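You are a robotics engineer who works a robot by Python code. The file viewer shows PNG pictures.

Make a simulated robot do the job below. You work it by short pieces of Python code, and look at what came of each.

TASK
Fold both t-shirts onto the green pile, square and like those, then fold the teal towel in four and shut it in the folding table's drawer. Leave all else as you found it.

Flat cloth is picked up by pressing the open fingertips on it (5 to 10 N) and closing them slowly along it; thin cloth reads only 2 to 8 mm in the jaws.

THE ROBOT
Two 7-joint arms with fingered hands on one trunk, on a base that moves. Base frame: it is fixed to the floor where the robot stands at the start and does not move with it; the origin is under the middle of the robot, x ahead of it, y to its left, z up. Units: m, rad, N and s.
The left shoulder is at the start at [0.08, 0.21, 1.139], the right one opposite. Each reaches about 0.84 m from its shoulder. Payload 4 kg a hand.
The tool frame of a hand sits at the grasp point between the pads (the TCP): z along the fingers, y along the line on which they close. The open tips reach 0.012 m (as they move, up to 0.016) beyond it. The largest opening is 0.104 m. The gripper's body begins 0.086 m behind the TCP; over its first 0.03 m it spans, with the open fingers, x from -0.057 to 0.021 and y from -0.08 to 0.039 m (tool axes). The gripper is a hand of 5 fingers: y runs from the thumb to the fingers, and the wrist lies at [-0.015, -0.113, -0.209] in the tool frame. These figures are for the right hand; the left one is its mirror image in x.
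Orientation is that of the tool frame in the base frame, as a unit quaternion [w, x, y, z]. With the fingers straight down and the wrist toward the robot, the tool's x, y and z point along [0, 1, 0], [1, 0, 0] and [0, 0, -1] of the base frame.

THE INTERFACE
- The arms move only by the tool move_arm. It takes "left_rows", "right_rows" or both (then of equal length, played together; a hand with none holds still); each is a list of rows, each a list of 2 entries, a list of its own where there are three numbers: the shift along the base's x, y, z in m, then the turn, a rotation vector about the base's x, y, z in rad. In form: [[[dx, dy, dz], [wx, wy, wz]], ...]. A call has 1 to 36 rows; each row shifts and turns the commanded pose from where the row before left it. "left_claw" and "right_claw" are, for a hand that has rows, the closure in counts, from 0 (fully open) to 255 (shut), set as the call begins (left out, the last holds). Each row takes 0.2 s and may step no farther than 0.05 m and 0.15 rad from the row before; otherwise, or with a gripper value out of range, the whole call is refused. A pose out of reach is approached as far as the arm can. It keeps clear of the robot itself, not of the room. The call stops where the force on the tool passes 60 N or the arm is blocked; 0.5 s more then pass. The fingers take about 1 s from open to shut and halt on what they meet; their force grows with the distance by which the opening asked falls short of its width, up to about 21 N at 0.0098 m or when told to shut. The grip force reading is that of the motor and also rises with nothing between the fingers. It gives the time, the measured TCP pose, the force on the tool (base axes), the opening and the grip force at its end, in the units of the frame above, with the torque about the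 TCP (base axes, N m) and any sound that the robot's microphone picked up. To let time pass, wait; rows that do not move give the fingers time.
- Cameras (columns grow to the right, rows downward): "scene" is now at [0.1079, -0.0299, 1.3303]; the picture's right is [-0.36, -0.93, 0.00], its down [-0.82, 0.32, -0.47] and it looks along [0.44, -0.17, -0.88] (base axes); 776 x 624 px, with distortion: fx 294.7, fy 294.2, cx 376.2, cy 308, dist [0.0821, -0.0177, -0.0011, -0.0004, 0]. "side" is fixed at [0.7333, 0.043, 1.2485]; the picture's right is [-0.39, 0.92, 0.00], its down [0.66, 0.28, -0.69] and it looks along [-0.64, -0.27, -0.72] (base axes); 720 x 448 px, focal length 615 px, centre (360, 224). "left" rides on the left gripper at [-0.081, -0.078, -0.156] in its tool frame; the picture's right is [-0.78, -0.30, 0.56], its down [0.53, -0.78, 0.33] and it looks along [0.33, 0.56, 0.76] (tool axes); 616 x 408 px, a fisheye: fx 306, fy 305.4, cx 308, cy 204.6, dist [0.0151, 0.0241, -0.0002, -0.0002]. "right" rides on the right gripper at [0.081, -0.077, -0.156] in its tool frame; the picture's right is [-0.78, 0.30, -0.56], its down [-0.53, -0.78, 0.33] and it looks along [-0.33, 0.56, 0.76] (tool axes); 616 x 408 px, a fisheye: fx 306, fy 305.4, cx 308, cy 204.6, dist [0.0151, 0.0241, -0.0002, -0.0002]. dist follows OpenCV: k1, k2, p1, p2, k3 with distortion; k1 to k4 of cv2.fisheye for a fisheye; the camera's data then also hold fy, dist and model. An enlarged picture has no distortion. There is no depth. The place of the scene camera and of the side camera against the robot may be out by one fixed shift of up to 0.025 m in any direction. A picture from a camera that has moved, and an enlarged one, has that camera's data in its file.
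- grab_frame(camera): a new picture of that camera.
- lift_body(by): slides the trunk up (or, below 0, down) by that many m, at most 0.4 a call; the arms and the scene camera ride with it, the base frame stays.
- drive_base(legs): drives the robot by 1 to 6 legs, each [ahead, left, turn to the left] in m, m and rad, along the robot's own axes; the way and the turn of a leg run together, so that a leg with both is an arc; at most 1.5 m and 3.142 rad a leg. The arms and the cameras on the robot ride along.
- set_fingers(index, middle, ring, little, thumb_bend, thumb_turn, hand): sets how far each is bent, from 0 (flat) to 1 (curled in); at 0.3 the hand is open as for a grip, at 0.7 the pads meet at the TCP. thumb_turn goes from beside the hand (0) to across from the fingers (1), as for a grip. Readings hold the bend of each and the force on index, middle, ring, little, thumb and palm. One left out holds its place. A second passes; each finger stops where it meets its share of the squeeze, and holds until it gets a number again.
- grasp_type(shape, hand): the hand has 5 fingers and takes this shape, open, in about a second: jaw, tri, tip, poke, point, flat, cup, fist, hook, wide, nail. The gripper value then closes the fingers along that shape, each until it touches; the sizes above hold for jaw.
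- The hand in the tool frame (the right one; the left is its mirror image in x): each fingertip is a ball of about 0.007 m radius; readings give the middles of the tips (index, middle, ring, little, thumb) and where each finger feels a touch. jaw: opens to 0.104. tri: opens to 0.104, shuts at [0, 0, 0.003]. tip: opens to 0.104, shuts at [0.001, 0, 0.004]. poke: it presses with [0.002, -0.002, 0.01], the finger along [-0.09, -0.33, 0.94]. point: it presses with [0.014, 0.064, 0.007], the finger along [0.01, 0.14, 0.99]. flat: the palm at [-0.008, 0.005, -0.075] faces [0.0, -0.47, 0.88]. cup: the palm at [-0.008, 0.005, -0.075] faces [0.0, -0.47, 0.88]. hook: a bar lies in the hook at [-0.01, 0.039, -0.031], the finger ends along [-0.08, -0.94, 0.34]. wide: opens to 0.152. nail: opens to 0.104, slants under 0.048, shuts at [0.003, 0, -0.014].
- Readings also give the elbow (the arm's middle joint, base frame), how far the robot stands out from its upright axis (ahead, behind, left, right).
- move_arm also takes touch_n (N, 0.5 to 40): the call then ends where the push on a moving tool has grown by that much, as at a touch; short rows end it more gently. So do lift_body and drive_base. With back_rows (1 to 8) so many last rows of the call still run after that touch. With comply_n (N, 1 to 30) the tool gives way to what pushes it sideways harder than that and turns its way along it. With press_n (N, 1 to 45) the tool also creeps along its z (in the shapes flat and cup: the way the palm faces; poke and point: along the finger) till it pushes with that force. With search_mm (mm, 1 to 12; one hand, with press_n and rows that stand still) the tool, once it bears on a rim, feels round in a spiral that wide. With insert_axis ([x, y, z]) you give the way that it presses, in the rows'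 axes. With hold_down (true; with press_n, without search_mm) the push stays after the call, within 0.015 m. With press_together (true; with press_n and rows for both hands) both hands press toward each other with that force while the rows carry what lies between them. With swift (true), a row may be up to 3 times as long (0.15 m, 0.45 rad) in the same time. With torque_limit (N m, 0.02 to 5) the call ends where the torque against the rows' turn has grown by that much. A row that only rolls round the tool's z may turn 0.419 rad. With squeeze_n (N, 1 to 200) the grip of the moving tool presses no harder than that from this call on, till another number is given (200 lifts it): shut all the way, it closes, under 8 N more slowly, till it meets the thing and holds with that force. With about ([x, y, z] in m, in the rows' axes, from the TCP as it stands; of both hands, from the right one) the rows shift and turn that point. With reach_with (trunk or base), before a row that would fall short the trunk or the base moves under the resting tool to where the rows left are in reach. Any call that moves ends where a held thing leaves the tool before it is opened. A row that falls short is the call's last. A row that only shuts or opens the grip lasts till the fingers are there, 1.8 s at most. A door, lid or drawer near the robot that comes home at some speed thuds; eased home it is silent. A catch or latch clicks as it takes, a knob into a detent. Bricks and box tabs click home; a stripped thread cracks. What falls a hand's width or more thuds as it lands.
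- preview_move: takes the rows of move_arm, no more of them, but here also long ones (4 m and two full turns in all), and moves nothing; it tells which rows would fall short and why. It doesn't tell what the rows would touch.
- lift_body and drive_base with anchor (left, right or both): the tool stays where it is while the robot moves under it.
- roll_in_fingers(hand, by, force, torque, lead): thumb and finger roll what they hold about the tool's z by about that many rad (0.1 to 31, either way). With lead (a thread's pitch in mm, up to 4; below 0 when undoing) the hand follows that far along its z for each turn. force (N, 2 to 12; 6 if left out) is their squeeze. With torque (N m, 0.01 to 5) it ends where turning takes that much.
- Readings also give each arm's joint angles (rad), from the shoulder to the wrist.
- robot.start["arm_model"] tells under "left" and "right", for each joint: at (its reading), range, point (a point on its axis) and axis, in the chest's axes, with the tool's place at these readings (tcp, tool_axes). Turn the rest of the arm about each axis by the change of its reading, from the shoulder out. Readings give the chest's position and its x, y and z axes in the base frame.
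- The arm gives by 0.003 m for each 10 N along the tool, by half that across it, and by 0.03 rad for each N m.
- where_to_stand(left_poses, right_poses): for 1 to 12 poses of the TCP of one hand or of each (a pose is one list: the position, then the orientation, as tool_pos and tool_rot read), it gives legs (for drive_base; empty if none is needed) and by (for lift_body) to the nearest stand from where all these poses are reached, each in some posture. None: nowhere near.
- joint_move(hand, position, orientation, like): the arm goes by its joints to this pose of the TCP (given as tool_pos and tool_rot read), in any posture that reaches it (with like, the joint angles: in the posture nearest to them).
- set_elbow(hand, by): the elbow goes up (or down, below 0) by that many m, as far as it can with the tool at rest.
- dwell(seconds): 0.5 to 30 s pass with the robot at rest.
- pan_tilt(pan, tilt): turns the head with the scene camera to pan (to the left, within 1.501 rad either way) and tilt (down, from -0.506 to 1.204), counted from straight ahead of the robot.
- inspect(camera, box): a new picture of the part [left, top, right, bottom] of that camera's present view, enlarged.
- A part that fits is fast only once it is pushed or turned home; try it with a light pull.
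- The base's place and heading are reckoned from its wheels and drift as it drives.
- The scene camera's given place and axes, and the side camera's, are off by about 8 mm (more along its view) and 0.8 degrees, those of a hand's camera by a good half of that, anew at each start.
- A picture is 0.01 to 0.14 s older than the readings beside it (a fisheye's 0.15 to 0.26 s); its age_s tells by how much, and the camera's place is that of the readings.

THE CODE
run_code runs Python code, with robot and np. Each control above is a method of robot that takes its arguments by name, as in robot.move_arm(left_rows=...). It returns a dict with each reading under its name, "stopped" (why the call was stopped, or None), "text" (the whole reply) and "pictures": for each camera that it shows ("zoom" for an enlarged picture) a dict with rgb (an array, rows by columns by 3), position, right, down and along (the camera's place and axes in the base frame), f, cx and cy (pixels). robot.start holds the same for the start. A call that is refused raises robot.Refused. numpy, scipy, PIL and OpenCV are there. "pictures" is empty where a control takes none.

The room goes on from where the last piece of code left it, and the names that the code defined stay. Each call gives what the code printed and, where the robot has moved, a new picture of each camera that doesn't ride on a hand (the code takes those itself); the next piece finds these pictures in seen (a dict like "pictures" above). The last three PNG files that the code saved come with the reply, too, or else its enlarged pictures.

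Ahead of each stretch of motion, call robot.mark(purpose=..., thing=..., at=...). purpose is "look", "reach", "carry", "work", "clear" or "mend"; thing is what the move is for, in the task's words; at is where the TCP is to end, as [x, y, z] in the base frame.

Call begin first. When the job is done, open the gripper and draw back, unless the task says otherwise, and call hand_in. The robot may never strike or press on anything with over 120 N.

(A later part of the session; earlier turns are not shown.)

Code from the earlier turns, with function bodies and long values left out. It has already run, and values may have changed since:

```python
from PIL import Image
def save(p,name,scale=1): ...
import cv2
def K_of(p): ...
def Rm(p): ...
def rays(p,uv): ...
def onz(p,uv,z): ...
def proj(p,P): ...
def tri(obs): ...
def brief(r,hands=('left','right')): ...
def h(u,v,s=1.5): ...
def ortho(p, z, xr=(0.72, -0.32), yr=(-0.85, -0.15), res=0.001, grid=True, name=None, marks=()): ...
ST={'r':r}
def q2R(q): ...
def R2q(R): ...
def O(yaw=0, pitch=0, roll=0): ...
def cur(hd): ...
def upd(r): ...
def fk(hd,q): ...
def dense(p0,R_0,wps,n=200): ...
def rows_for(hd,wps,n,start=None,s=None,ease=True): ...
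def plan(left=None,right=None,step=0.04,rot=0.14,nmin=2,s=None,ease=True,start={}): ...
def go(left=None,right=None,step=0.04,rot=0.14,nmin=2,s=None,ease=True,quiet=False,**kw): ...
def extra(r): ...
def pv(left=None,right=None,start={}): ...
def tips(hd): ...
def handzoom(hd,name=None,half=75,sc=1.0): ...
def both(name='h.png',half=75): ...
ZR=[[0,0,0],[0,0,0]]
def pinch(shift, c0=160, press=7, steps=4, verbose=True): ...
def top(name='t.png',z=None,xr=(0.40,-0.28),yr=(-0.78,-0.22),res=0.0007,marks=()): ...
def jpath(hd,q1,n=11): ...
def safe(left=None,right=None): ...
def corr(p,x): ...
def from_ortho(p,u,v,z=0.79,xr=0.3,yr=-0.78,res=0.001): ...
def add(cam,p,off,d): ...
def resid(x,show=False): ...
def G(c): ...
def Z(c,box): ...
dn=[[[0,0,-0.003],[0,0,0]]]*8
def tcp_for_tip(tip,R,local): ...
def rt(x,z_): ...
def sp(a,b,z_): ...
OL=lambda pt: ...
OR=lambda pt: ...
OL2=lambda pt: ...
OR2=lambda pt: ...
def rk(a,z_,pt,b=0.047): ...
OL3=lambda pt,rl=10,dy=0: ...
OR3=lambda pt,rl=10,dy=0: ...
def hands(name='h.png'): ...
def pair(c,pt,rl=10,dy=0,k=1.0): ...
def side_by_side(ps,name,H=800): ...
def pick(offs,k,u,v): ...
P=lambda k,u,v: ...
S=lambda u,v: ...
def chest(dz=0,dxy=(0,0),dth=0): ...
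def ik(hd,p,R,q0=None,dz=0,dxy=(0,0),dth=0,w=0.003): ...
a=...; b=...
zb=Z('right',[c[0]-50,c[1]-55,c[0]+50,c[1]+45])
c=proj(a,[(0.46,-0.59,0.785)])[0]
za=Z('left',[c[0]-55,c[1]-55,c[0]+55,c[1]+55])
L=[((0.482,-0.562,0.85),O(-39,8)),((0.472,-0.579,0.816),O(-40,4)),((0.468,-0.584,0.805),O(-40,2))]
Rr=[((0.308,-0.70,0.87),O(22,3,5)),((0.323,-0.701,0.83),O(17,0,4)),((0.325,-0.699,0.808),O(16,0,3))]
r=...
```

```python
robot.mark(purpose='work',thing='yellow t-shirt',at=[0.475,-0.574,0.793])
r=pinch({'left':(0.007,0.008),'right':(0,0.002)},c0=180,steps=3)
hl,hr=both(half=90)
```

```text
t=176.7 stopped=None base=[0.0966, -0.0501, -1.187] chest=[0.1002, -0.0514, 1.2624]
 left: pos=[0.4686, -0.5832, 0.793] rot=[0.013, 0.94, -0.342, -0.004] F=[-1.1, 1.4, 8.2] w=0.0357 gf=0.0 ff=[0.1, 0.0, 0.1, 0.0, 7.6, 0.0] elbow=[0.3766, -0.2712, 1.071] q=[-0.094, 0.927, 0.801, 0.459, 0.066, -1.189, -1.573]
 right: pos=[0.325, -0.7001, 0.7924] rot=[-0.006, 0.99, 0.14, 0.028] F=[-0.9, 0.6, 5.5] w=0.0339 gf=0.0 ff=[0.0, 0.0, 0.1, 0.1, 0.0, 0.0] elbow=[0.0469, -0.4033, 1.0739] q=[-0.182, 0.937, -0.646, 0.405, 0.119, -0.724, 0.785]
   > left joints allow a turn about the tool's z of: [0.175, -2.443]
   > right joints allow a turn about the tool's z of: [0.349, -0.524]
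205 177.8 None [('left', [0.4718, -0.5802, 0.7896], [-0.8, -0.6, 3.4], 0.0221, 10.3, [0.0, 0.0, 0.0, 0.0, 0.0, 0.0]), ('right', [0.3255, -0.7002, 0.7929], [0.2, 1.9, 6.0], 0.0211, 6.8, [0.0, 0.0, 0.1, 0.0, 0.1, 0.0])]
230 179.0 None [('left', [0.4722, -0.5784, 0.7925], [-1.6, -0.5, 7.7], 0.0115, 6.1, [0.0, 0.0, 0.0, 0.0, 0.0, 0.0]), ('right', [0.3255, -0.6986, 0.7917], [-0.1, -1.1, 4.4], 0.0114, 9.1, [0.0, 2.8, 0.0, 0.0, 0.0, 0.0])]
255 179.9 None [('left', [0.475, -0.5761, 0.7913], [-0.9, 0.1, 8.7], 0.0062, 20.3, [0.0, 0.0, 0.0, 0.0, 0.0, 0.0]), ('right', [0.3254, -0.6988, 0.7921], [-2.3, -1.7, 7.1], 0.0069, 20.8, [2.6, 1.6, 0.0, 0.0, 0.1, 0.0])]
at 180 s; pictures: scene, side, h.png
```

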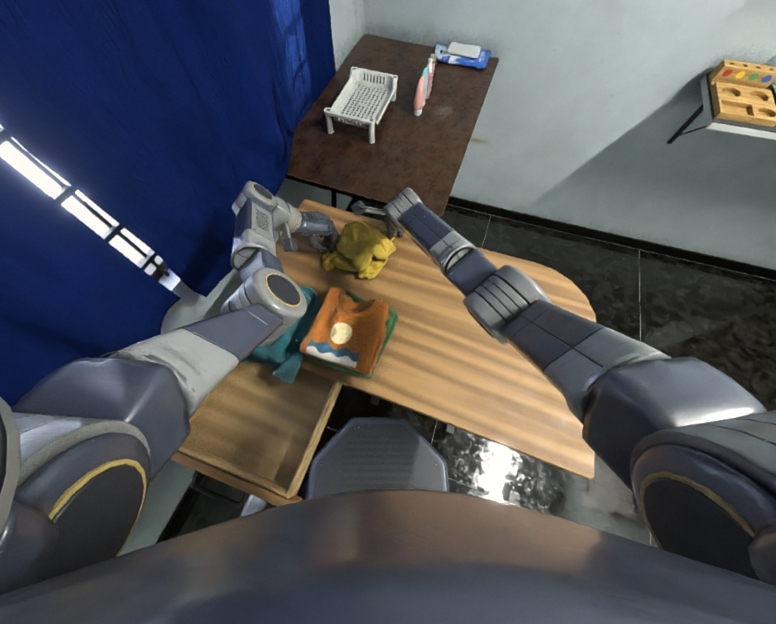

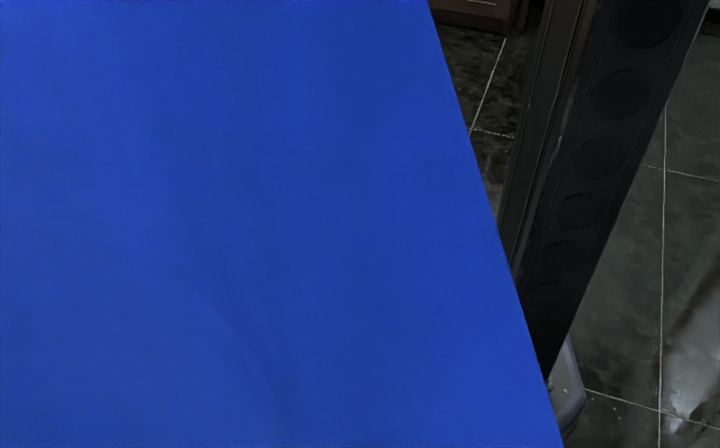

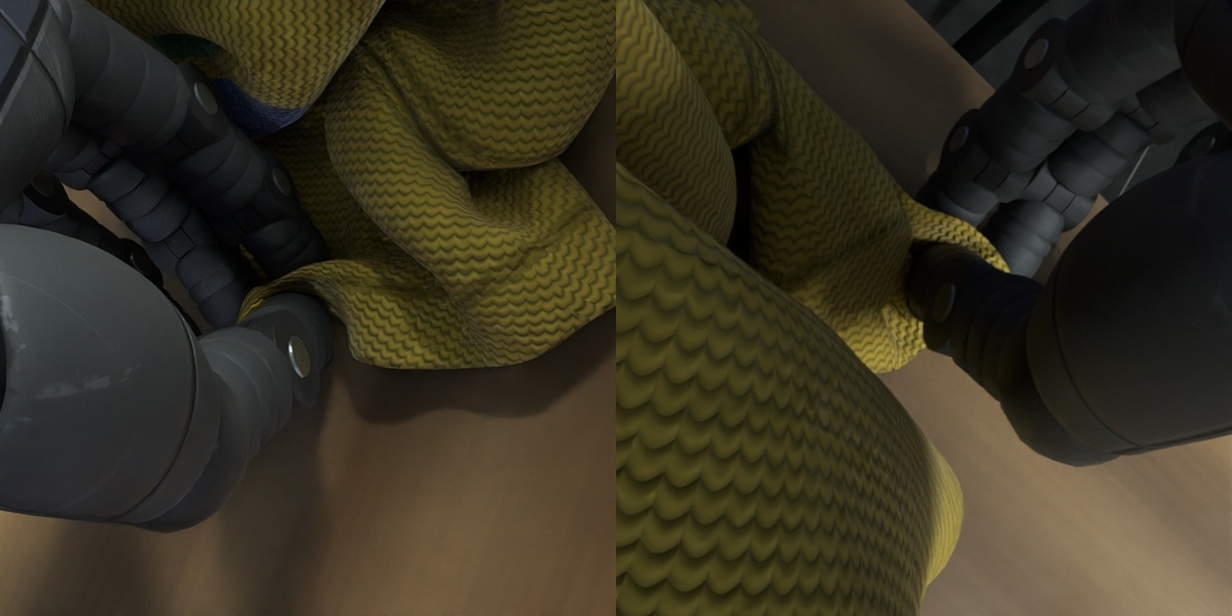

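```python
robot.mark(purpose='work',thing='yellow t-shirt',at=[0.44,-0.55,1.17])
L=[((0.48,-0.575,0.85),O(-42,4)),((0.465,-0.565,0.93),O(-46,10)),((0.44,-0.55,0.99),O(-50,18))]
Rr=[((0.295,-0.70,0.85),O(20,3,3)),((0.20,-0.685,0.93),O(28,10,3)),((0.11,-0.66,0.99),O(35,18,3))]
if safe(L,Rr):
    r=go(L,Rr,s=[0,.28,.65,1],step=0.03,left_claw=255,right_claw=255)
    r=upd(robot.lift_body(by=0.18)); brief(r); extra(r)
    a,b=hands()
```

```text
rows 16
t=184.3 stopped=None base=[0.0966, -0.0501, -1.187] chest=[0.0995, -0.0525, 1.2647]
 left: pos=[0.441, -0.5487, 0.9873] rot=[0.139, 0.896, -0.418, -0.064] F=[-0.3, 0.7, -0.4] w=0.0003 gf=21.4 ff=[0.0, 0.1, 0.0, 0.0, 0.1, 0.0] elbow=[0.3415, -0.2824, 1.0763] q=[-0.244, 0.949, 0.885, 1.107, 0.284, -1.869, -1.538]
 right: pos=[0.1094, -0.6597, 0.9858] rot=[0.14, 0.942, 0.298, 0.068] F=[0.9, 0.5, 0.1] w=0.0025 gf=20.9 ff=[0.0, 0.1, 0.0, 0.0, 0.0, 0.0] elbow=[-0.1128, -0.3008, 0.9833] q=[0.728, 0.428, -0.648, 1.763, 0.51, -1.157, -0.178]
   > left joints allow a turn about the tool's z of: [1.222, -4.189]
   > right joints allow a turn about the tool's z of: [3.665, -3.142]
t=187.4 stopped=None base=[0.0966, -0.0501, -1.187] chest=[0.1007, -0.0545, 1.443]
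 left: pos=[0.441, -0.5488, 1.1662] rot=[0.139, 0.896, -0.418, -0.065] F=[-0.3, 0.0, -1.2] w=0.0003 gf=20.9 ff=[0.0, 0.0, 0.1, 0.1, 0.0, 0.1] elbow=[0.3378, -0.2816, 1.2588] q=[-0.25, 0.955, 0.902, 1.107, 0.271, -1.871, -1.546]
 right: pos=[0.1099, -0.6598, 1.1635] rot=[0.14, 0.942, 0.298, 0.068] F=[0.2, -0.1, 0.7] w=0.0024 gf=20.6 ff=[0.1, 0.0, 0.0, 0.0, 0.0, 0.0] elbow=[-0.1165, -0.2981, 1.1629] q=[0.74, 0.429, -0.661, 1.765, 0.513, -1.155, -0.175]
at 188 s; pictures: scene, side, h.png
```

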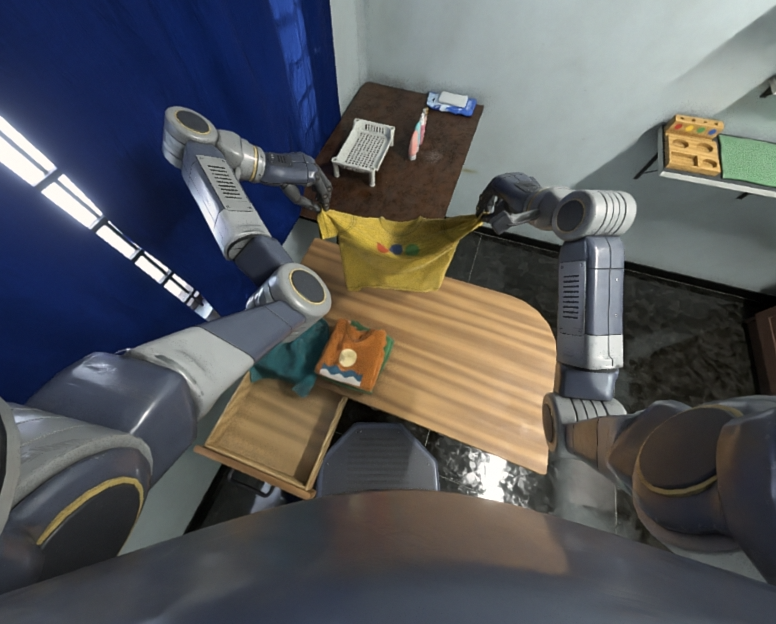

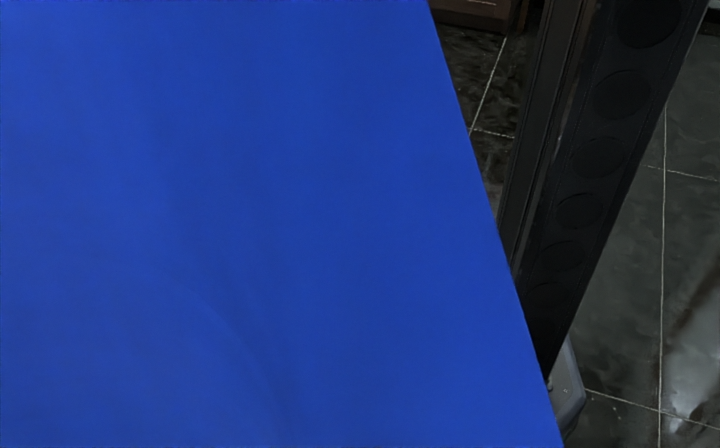

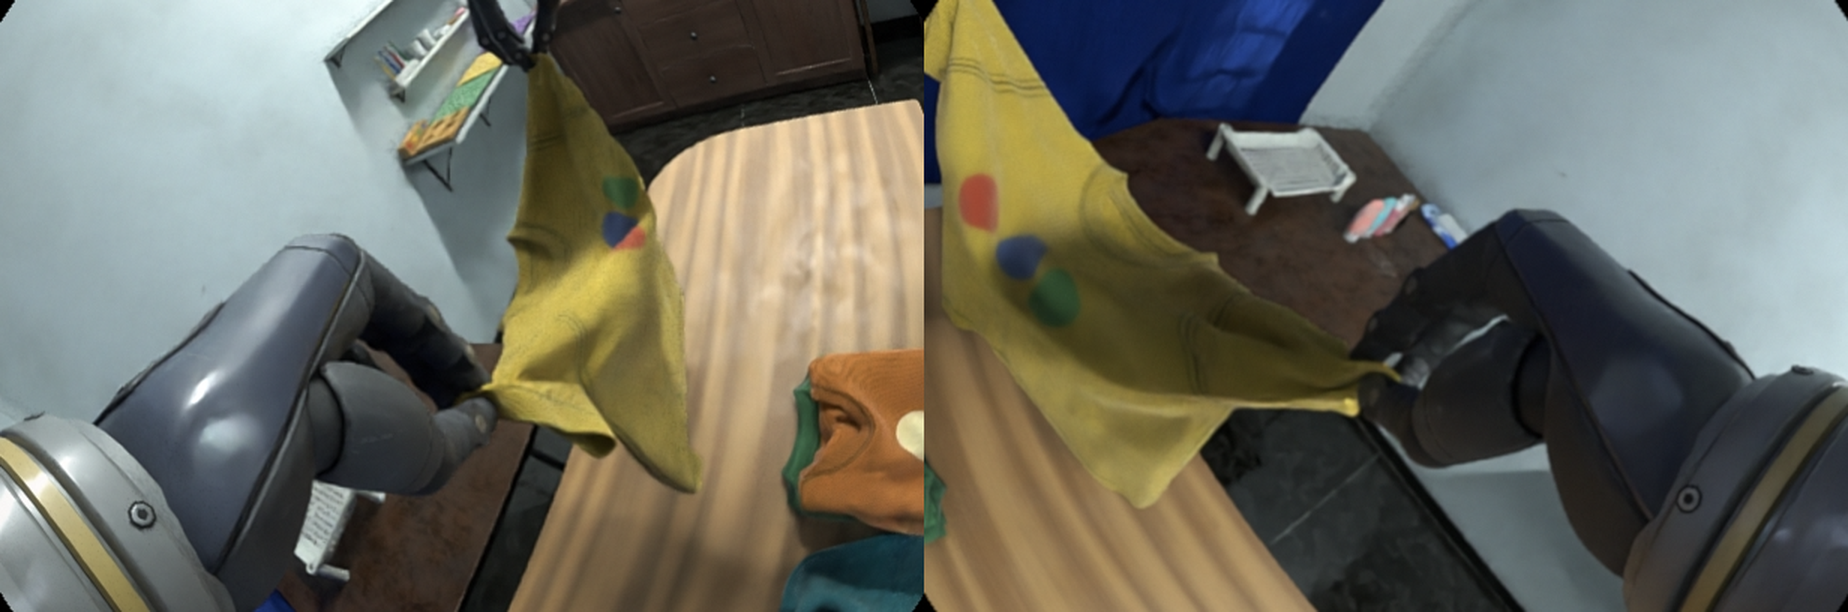

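```python
ys=Z('scene',[295,175,515,315]); save(ys,'a.png',1.6)
hl,hr=both('b.png',half=60)
def vplane(p,name=None,res=0.0007,down=0.42,up=0.06,ext=0.06,off=0.0):
    A_,B_=cur('left')[0],cur('right')[0]; u=(B_-A_); u[2]=0; Ln=np.linalg.norm(u); u/=Ln; nrm=np.array([-u[1],u[0],0]); zt=(A_[2]+B_[2])/2
    ss=np.arange(-ext,Ln+ext,res); zs=np.arange(zt+up,zt-down,-res); S_,Z_=np.meshgrid(ss,zs)
    Pts=np.array([A_[0],A_[1],0])+off*nrm+S_.ravel()[:,None]*u+np.c_[np.zeros((S_.size,2)),Z_.ravel()]
    uv=proj(p,Pts).astype(np.float32); im=np.ascontiguousarray(cv2.remap(p['rgb'],uv[:,0].reshape(S_.shape),uv[:,1].reshape(S_.shape),cv2.INTER_CUBIC))
    for g in np.arange(np.ceil((zt-down)/0.05)*0.05,zt+up,0.05):
        v=int((zt+up-g)/res); cv2.line(im,(0,v),(25,v),(255,255,255),1); cv2.putText(im,f'{g:.2f}',(27,v+4),0,0.38,(255,255,255),1,cv2.LINE_AA)
    for g in np.arange(0,Ln+ext,0.05):
        uu=int((g+ext)/res); cv2.line(im,(uu,0),(uu,10),(255,255,255),1); cv2.putText(im,f'{g:.2f}',(uu-14,22),0,0.38,(255,255,255),1,cv2.LINE_AA)
    if name: Image.fromarray(im).save(name)
    return im
vplane(ys,'c.png');
print('hemL',tri([(ys,h(0,0,1.6))]*0+[(G('scene'),(346,292)),(a,h(698,492))]),'hemR',tri([(G('scene'),(440,290)),(b,h(1142-924,507))]))
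```

```text
hemL (array([ 0.39903537, -0.53219247,  0.85803958]), [0.006805714743716481, 0.006805714743716433]) hemR (array([ 0.14161392, -0.62572493,  0.88447345]), [0.00468381818239164, 0.0046838181823916905])
at 188 s; pictures: a.png, b.png, c.png
```

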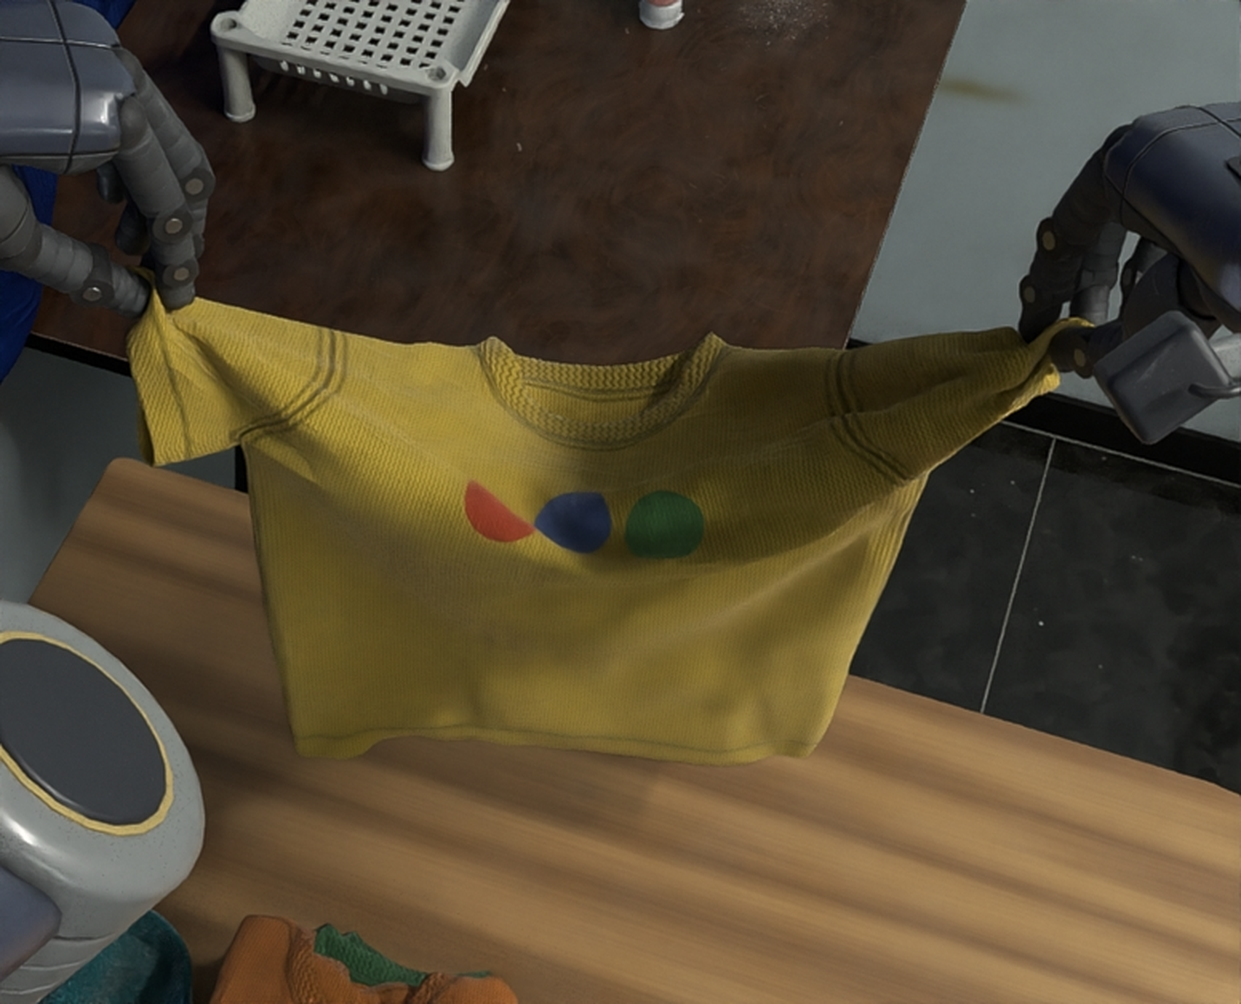

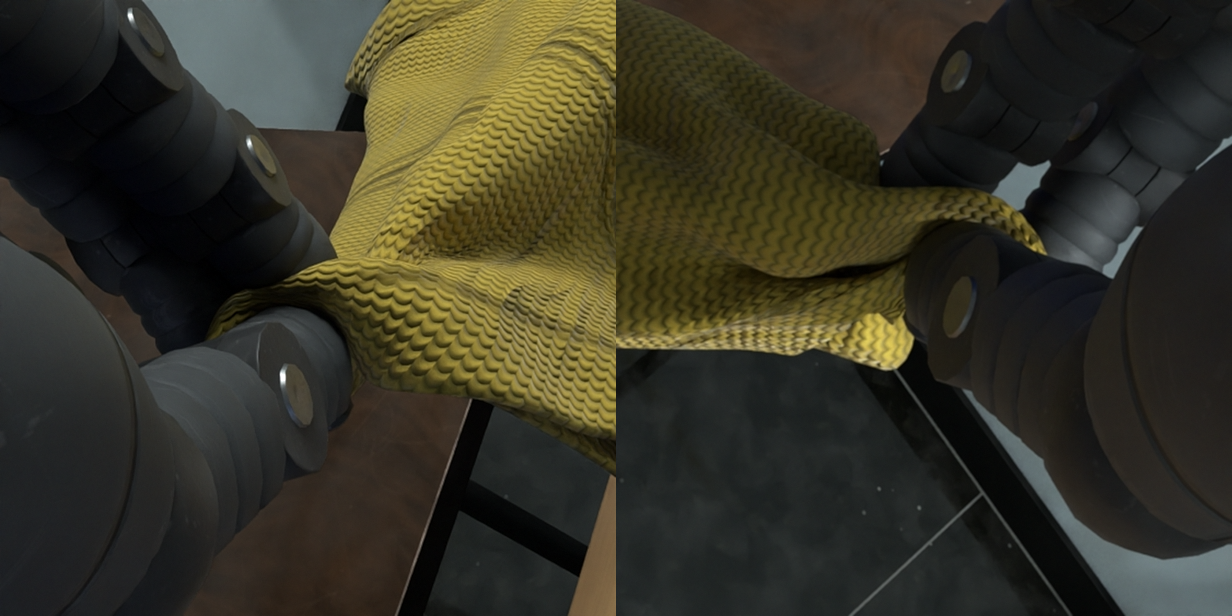

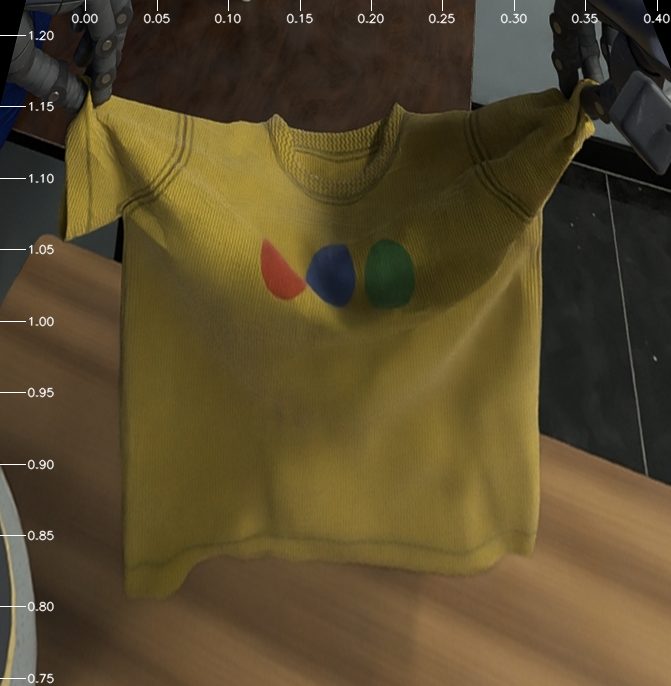

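```python
robot.mark(purpose='carry',thing='yellow t-shirt',at=[0.165,-0.80,1.02])
# back along the same arc, ending a little closer
def leg_to(x,y,th):
    bx,by,bt=ST['r']['robot x, y, heading']; dth=th-bt; d=np.array([x-bx,y-by]); m=bt+dth/2
    k=1 if abs(dth)<1e-6 else (dth/2)/np.sin(dth/2)
    return [float(k*(d@[np.cos(m),np.sin(m)])),float(k*(d@[-np.sin(m),np.cos(m)])),float(dth)]
print(leg_to(0.0,-0.08,-1.56))
r=upd(robot.drive_base(legs=[leg_to(0.0,-0.08,-1.56)])); brief(r); extra(r)
q=top(xr=(0.45,-0.3),yr=(-0.9,-0.22),res=0.0008)
```

```text
[0.010444969858353966, -0.10117241729159306, -0.373]
t=190.3 stopped=None base=[0.0039, -0.0785, -1.567] chest=[-0.0006, -0.0838, 1.4429]
 left: pos=[0.1364, -0.6694, 1.1663] rot=[0.124, 0.801, -0.579, -0.089] F=[-0.5, -0.1, -0.7] w=0.0002 gf=21.4 ff=[0.1, 0.0, 0.0, 0.1, 0.1, 0.0] elbow=[0.1424, -0.3873, 1.2595] q=[-0.251, 0.955, 0.902, 1.108, 0.271, -1.873, -1.545]
 right: pos=[-0.214, -0.6494, 1.1644] rot=[0.149, 0.981, 0.117, 0.042] F=[0.6, -0.4, -0.5] w=0.0024 gf=21.1 ff=[0.0, 0.0, 0.0, 0.1, 0.1, 0.1] elbow=[-0.2907, -0.2391, 1.1636] q=[0.74, 0.429, -0.661, 1.766, 0.515, -1.155, -0.175]
at 192 s; pictures: scene, side, t.png
```

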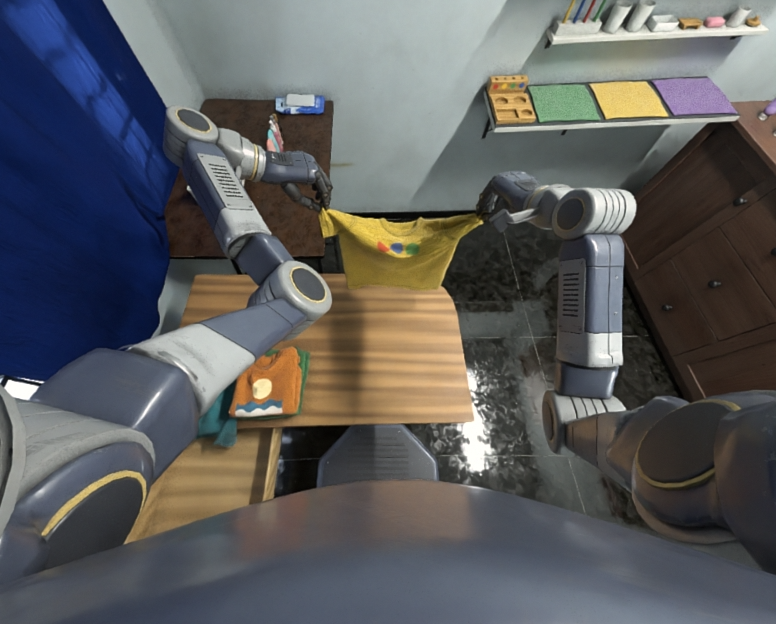

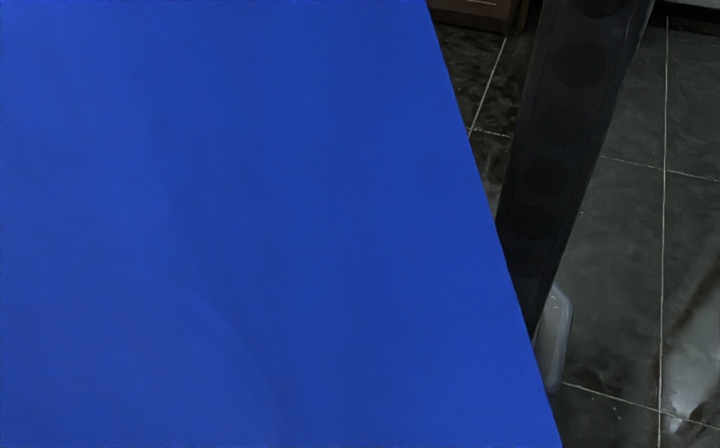

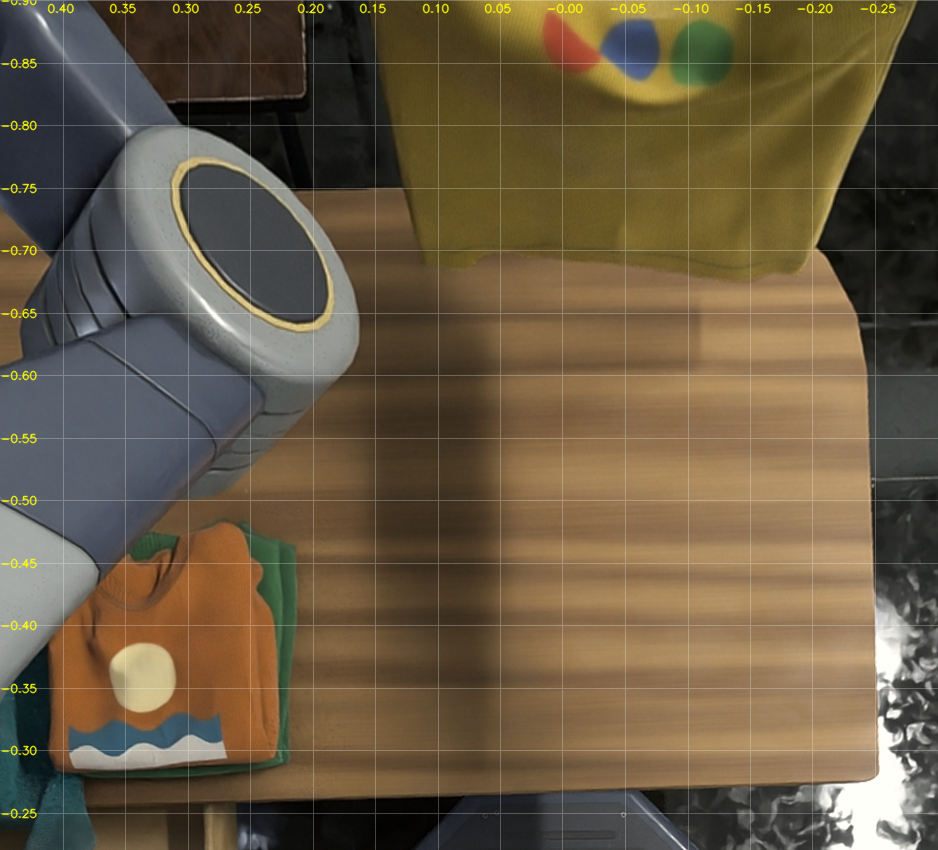

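```python
L=[((0.165,-0.805,1.165),O(-50,30))]; Rr=[((-0.215,-0.815,1.165),O(22,30,3))]
if safe(L,Rr):
    r=go(L,Rr,step=0.022)
    r=upd(robot.lift_body(by=-0.15)); brief(r); extra(r)
    a,b=hands(); ys=Z('scene',[270,130,520,290]); save(ys,'a.png',1.5)
```

```text
rows 10
t=194.7 stopped=None base=[0.004, -0.0785, -1.565] chest=[0.0013, -0.0855, 1.442]
 left: pos=[0.166, -0.8045, 1.1652] rot=[0.233, 0.876, -0.407, -0.11] F=[-0.3, 0.9, 1.0] w=0.0002 gf=21.0 ff=[0.0, 0.0, 0.0, 0.0, 0.0, 0.0] elbow=[0.1839, -0.4209, 1.2991] q=[-0.056, 1.105, 0.972, 0.632, 0.342, -1.328, -1.538]
 right: pos=[-0.214, -0.8152, 1.1655] rot=[0.249, 0.947, 0.191, 0.073] F=[-0.5, -0.7, 0.4] w=0.0023 gf=21.1 ff=[0.0, 0.0, 0.0, 0.1, 0.0, 0.0] elbow=[-0.3141, -0.3385, 1.2264] q=[0.501, 0.822, -0.564, 1.004, 1.068, -0.705, -0.674]
   > left joints allow a turn about the tool's z of: [0.349, -2.793]
   > right joints allow a turn about the tool's z of: [2.443, -0.873]
t=197.3 stopped=None base=[0.004, -0.0785, -1.565] chest=[0.0017, -0.0846, 1.2935]
 left: pos=[0.1653, -0.8043, 1.0173] rot=[0.233, 0.876, -0.408, -0.11] F=[0.5, 0.4, -0.2] w=0.0002 gf=20.7 ff=[0.1, 0.1, 0.0, 0.1, 0.0, 0.1] elbow=[0.1816, -0.4184, 1.15] q=[-0.059, 1.115, 1.0, 0.628, 0.318, -1.33, -1.546]
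 right: pos=[-0.2126, -0.8155, 1.016] rot=[0.249, 0.947, 0.191, 0.072] F=[0.8, -0.1, -0.4] w=0.0023 gf=20.8 ff=[0.1, 0.0, 0.0, 0.1, 0.0, 0.1] elbow=[-0.3202, -0.3401, 1.0793] q=[0.51, 0.829, -0.588, 1.0, 1.079, -0.695, -0.665]
at 198 s; pictures: scene, side, h.png, a.png
```

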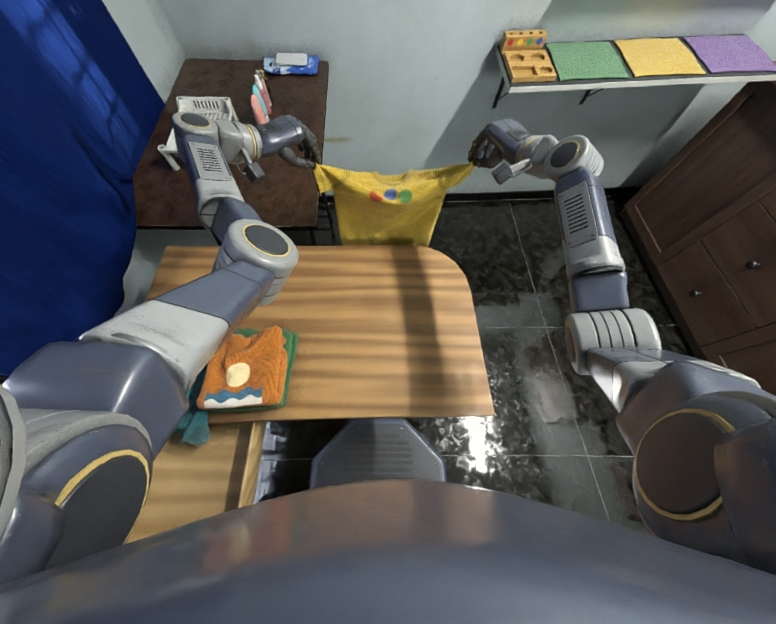

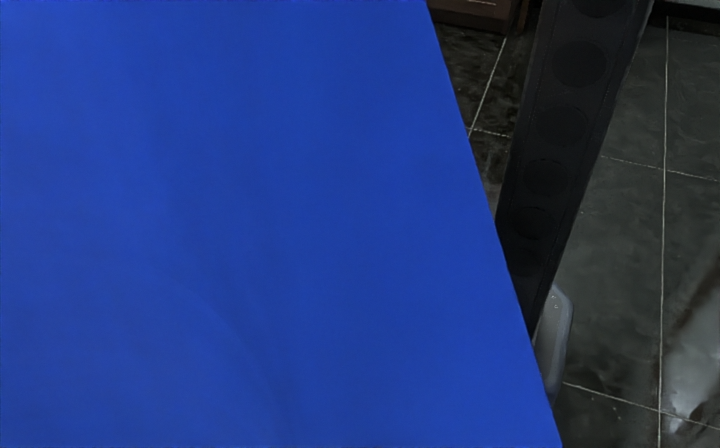

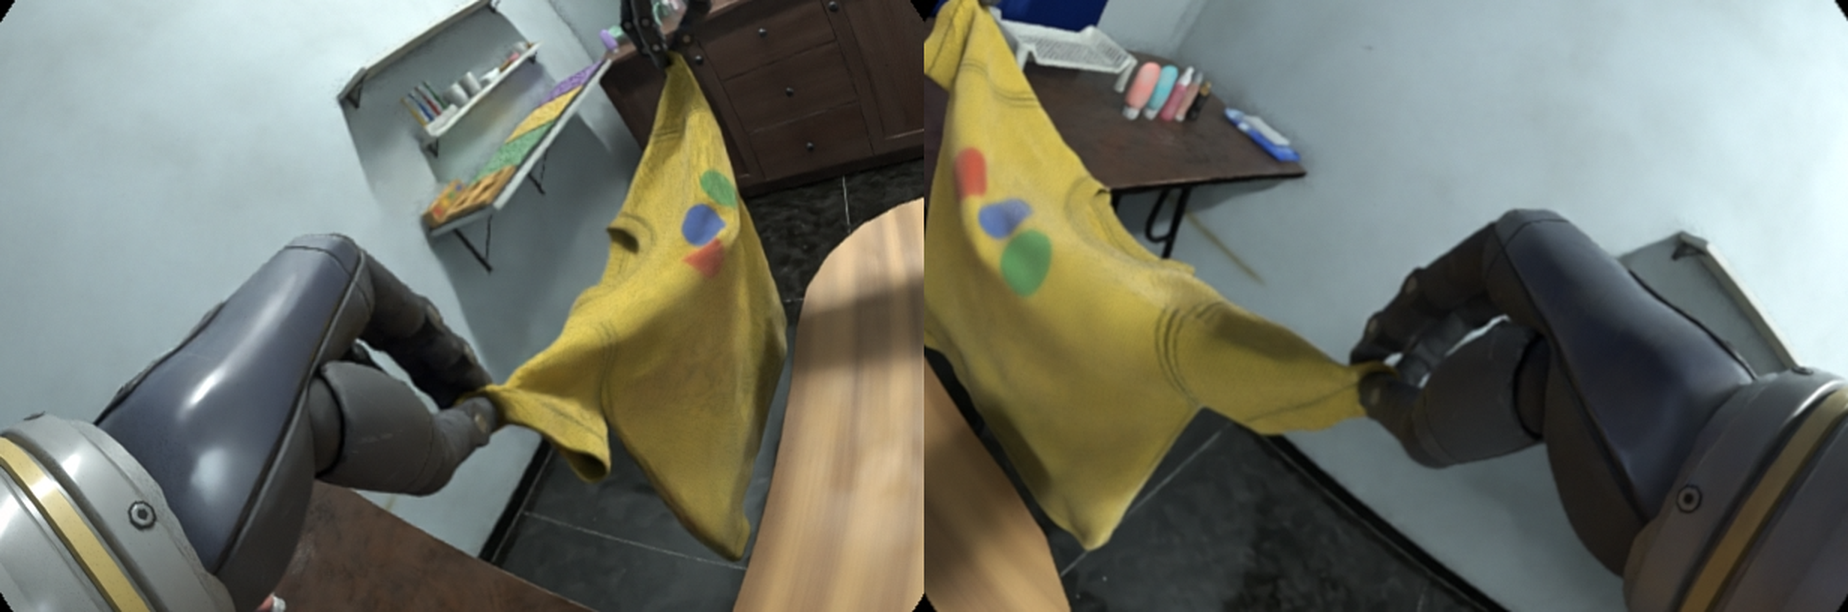

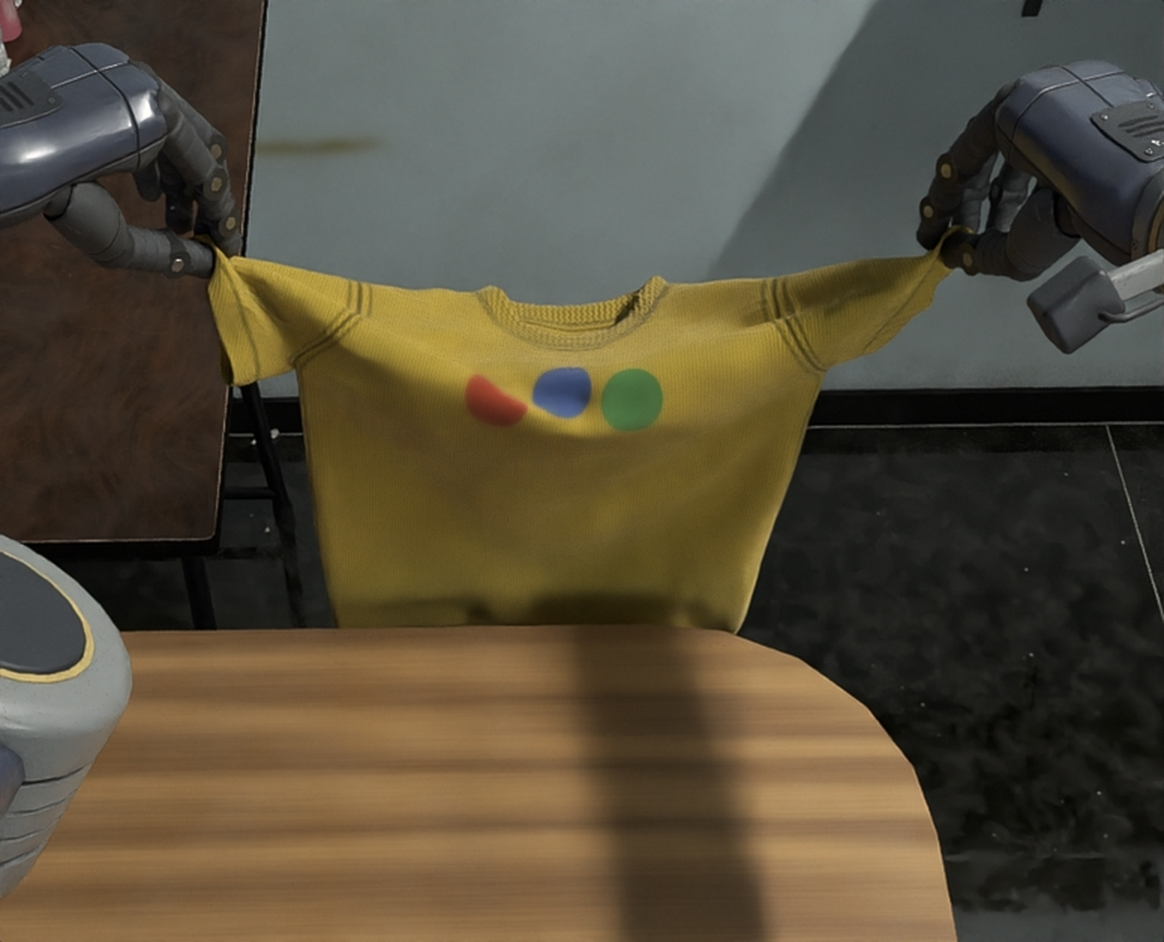

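```python
def two(y,z_,hw,pt,yl=-50,yr=28,cx=-0.026):
    return ((cx+hw,y+0.028*hw,z_),O(yl,pt)),((cx-hw,y-0.028*hw,z_),O(yr,pt,3))
W=[two(-0.73,0.985,0.195,26),two(-0.60,0.905,0.199,18,-52,34),two(-0.47,0.85,0.202,10,-55,42)]
L=[w[0] for w in W]; Rr=[w[1] for w in W]
robot.mark(purpose='work',thing='yellow t-shirt',at=[0.176,-0.38,0.805])
if safe(L,Rr):
    r=go(L,Rr,step=0.025,s=[0,.22,.62,1])
    a,b=hands(); q=top(xr=(0.35,-0.3),yr=(-0.82,-0.22),res=0.0007)
```

```text
rows 20
t=202.6 stopped=None base=[0.004, -0.0785, -1.565] chest=[0.0039, -0.0818, 1.2938]
 left: pos=[0.1758, -0.4647, 0.8477] rot=[0.08, 0.885, -0.457, -0.043] F=[0.0, -0.1, 0.1] w=0.0 gf=21.3 ff=[0.0, 0.0, 0.0, 0.0, 0.1, 0.0] elbow=[0.2823, -0.0892, 1.0091] q=[-0.986, -0.293, 1.103, 1.726, 1.016, -1.215, -1.194]
 right: pos=[-0.2289, -0.4763, 0.8505] rot=[0.073, 0.929, 0.358, 0.058] F=[0.9, 0.3, -1.0] w=0.0024 gf=20.8 ff=[0.1, 0.1, 0.0, 0.0, 0.1, 0.0] elbow=[-0.1746, -0.1365, 0.9949] q=[1.182, -0.068, -0.571, 1.696, 0.777, -1.489, -1.328]
   > left joints allow a turn about the tool's z of: [0.698, -2.793]
   > right joints allow a turn about the tool's z of: [2.443, -3.142]
at 203 s; pictures: scene, side, h.png, t.png
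```

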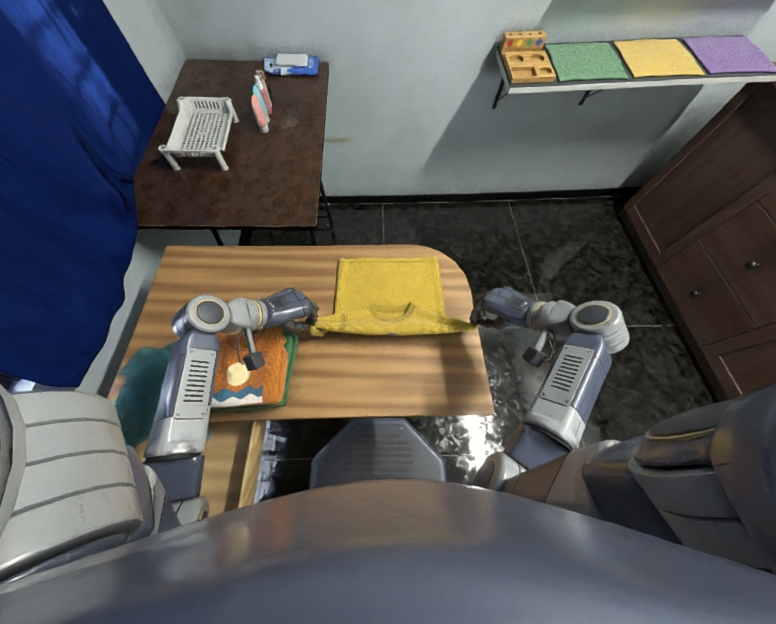

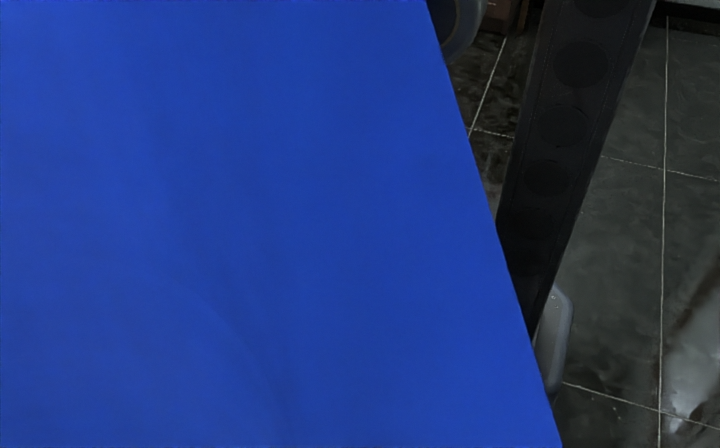

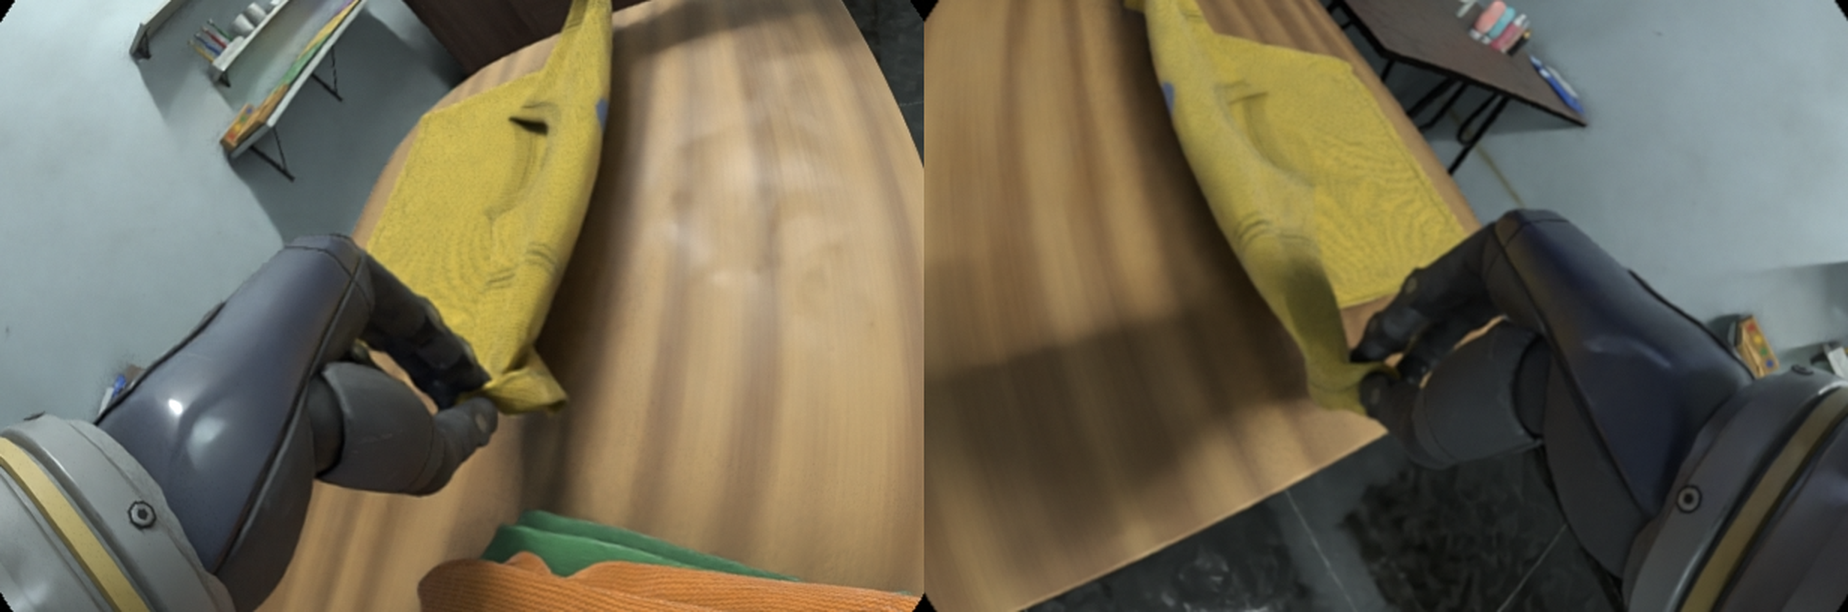

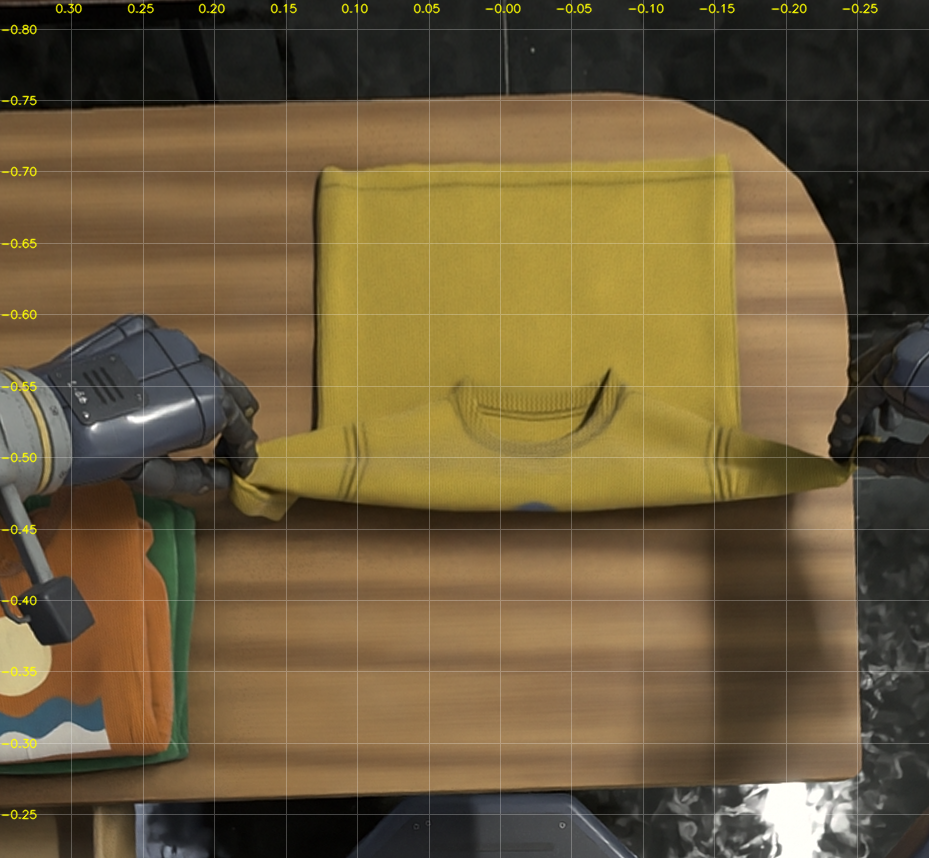

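```python
W=[two(-0.425,0.83,0.203,5,-44,44,-0.027),two(-0.388,0.812,0.204,0,-32,45,-0.028)]
L=[w[0] for w in W]; Rr=[w[1] for w in W]
if safe(L,Rr):
    r=go(L,Rr,step=0.02,s=[0,.55,1])
    robot.mark(purpose='clear',thing='yellow t-shirt',at=[0.165,-0.40,0.87])
    L=[((0.174,-0.382,0.835),O(-32,0)),((0.155,-0.40,0.875),O(-30,0))]; Rr=[((-0.232,-0.394,0.835),O(45,0,3)),((-0.21,-0.41,0.875),O(38,0,3))]
    r=upd(robot.move_arm(left_rows=[ZR],right_rows=[ZR],left_claw=190,right_claw=190))
    r=go(L,Rr,step=0.025,s=[0,.4,1])
    a,b=hands(); q=top(xr=(0.35,-0.3),yr=(-0.78,-0.22),res=0.0006)
```

```text
rows 6
t=205.4 stopped=None base=[0.004, -0.0785, -1.565] chest=[0.0021, -0.0807, 1.2928]
 left: pos=[0.1775, -0.3808, 0.8136] rot=[-0.001, 0.961, -0.278, 0.003] F=[-0.6, -0.1, 0.5] w=0.0 gf=21.3 ff=[0.1, 0.0, 0.1, 0.0, 0.1, 0.0] elbow=[0.3093, -0.0023, 1.0569] q=[-0.607, -0.606, 0.436, 1.948, 0.552, -0.806, -0.52]
 right: pos=[-0.2305, -0.3934, 0.8109] rot=[-0.01, 0.923, 0.383, 0.025] F=[-0.2, 0.5, 0.2] w=0.0023 gf=21.0 ff=[0.1, 0.0, 0.0, 0.0, 0.1, 0.0] elbow=[-0.1195, -0.12, 1.0078] q=[1.218, -0.274, -0.445, 1.787, 0.531, -1.585, -1.553]
   > left joints allow a turn about the tool's z of: [1.571, -1.222]
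   > right joints allow a turn about the tool's z of: [1.571, -3.665]
rows 4
t=208.9 stopped=None base=[0.004, -0.0785, -1.565] chest=[0.0021, -0.0807, 1.2924]
 left: pos=[0.1553, -0.3995, 0.875] rot=[0.0, 0.966, -0.258, 0.002] F=[1.5, 0.7, 0.7] w=0.0275 gf=0.1 ff=[0.1, 0.1, 0.0, 0.0, 0.0, 0.0] elbow=[0.2914, -0.0195, 1.0375] q=[-0.581, -0.499, 0.415, 2.128, 0.398, -1.049, -0.347]
 right: pos=[-0.2095, -0.4098, 0.8755] rot=[-0.006, 0.945, 0.325, 0.022] F=[0.9, -0.4, 0.2] w=0.0259 gf=0.0 ff=[0.0, 0.0, 0.0, 0.1, 0.2, 0.1] elbow=[-0.1112, -0.112, 1.0126] q=[1.208, -0.316, -0.55, 2.016, 0.476, -1.618, -1.272]
   > left joints allow a turn about the tool's z of: [1.047, -1.745]
   > right joints allow a turn about the tool's z of: [1.396, -3.665]
at 209 s; pictures: scene, side, h.png, t.png
```

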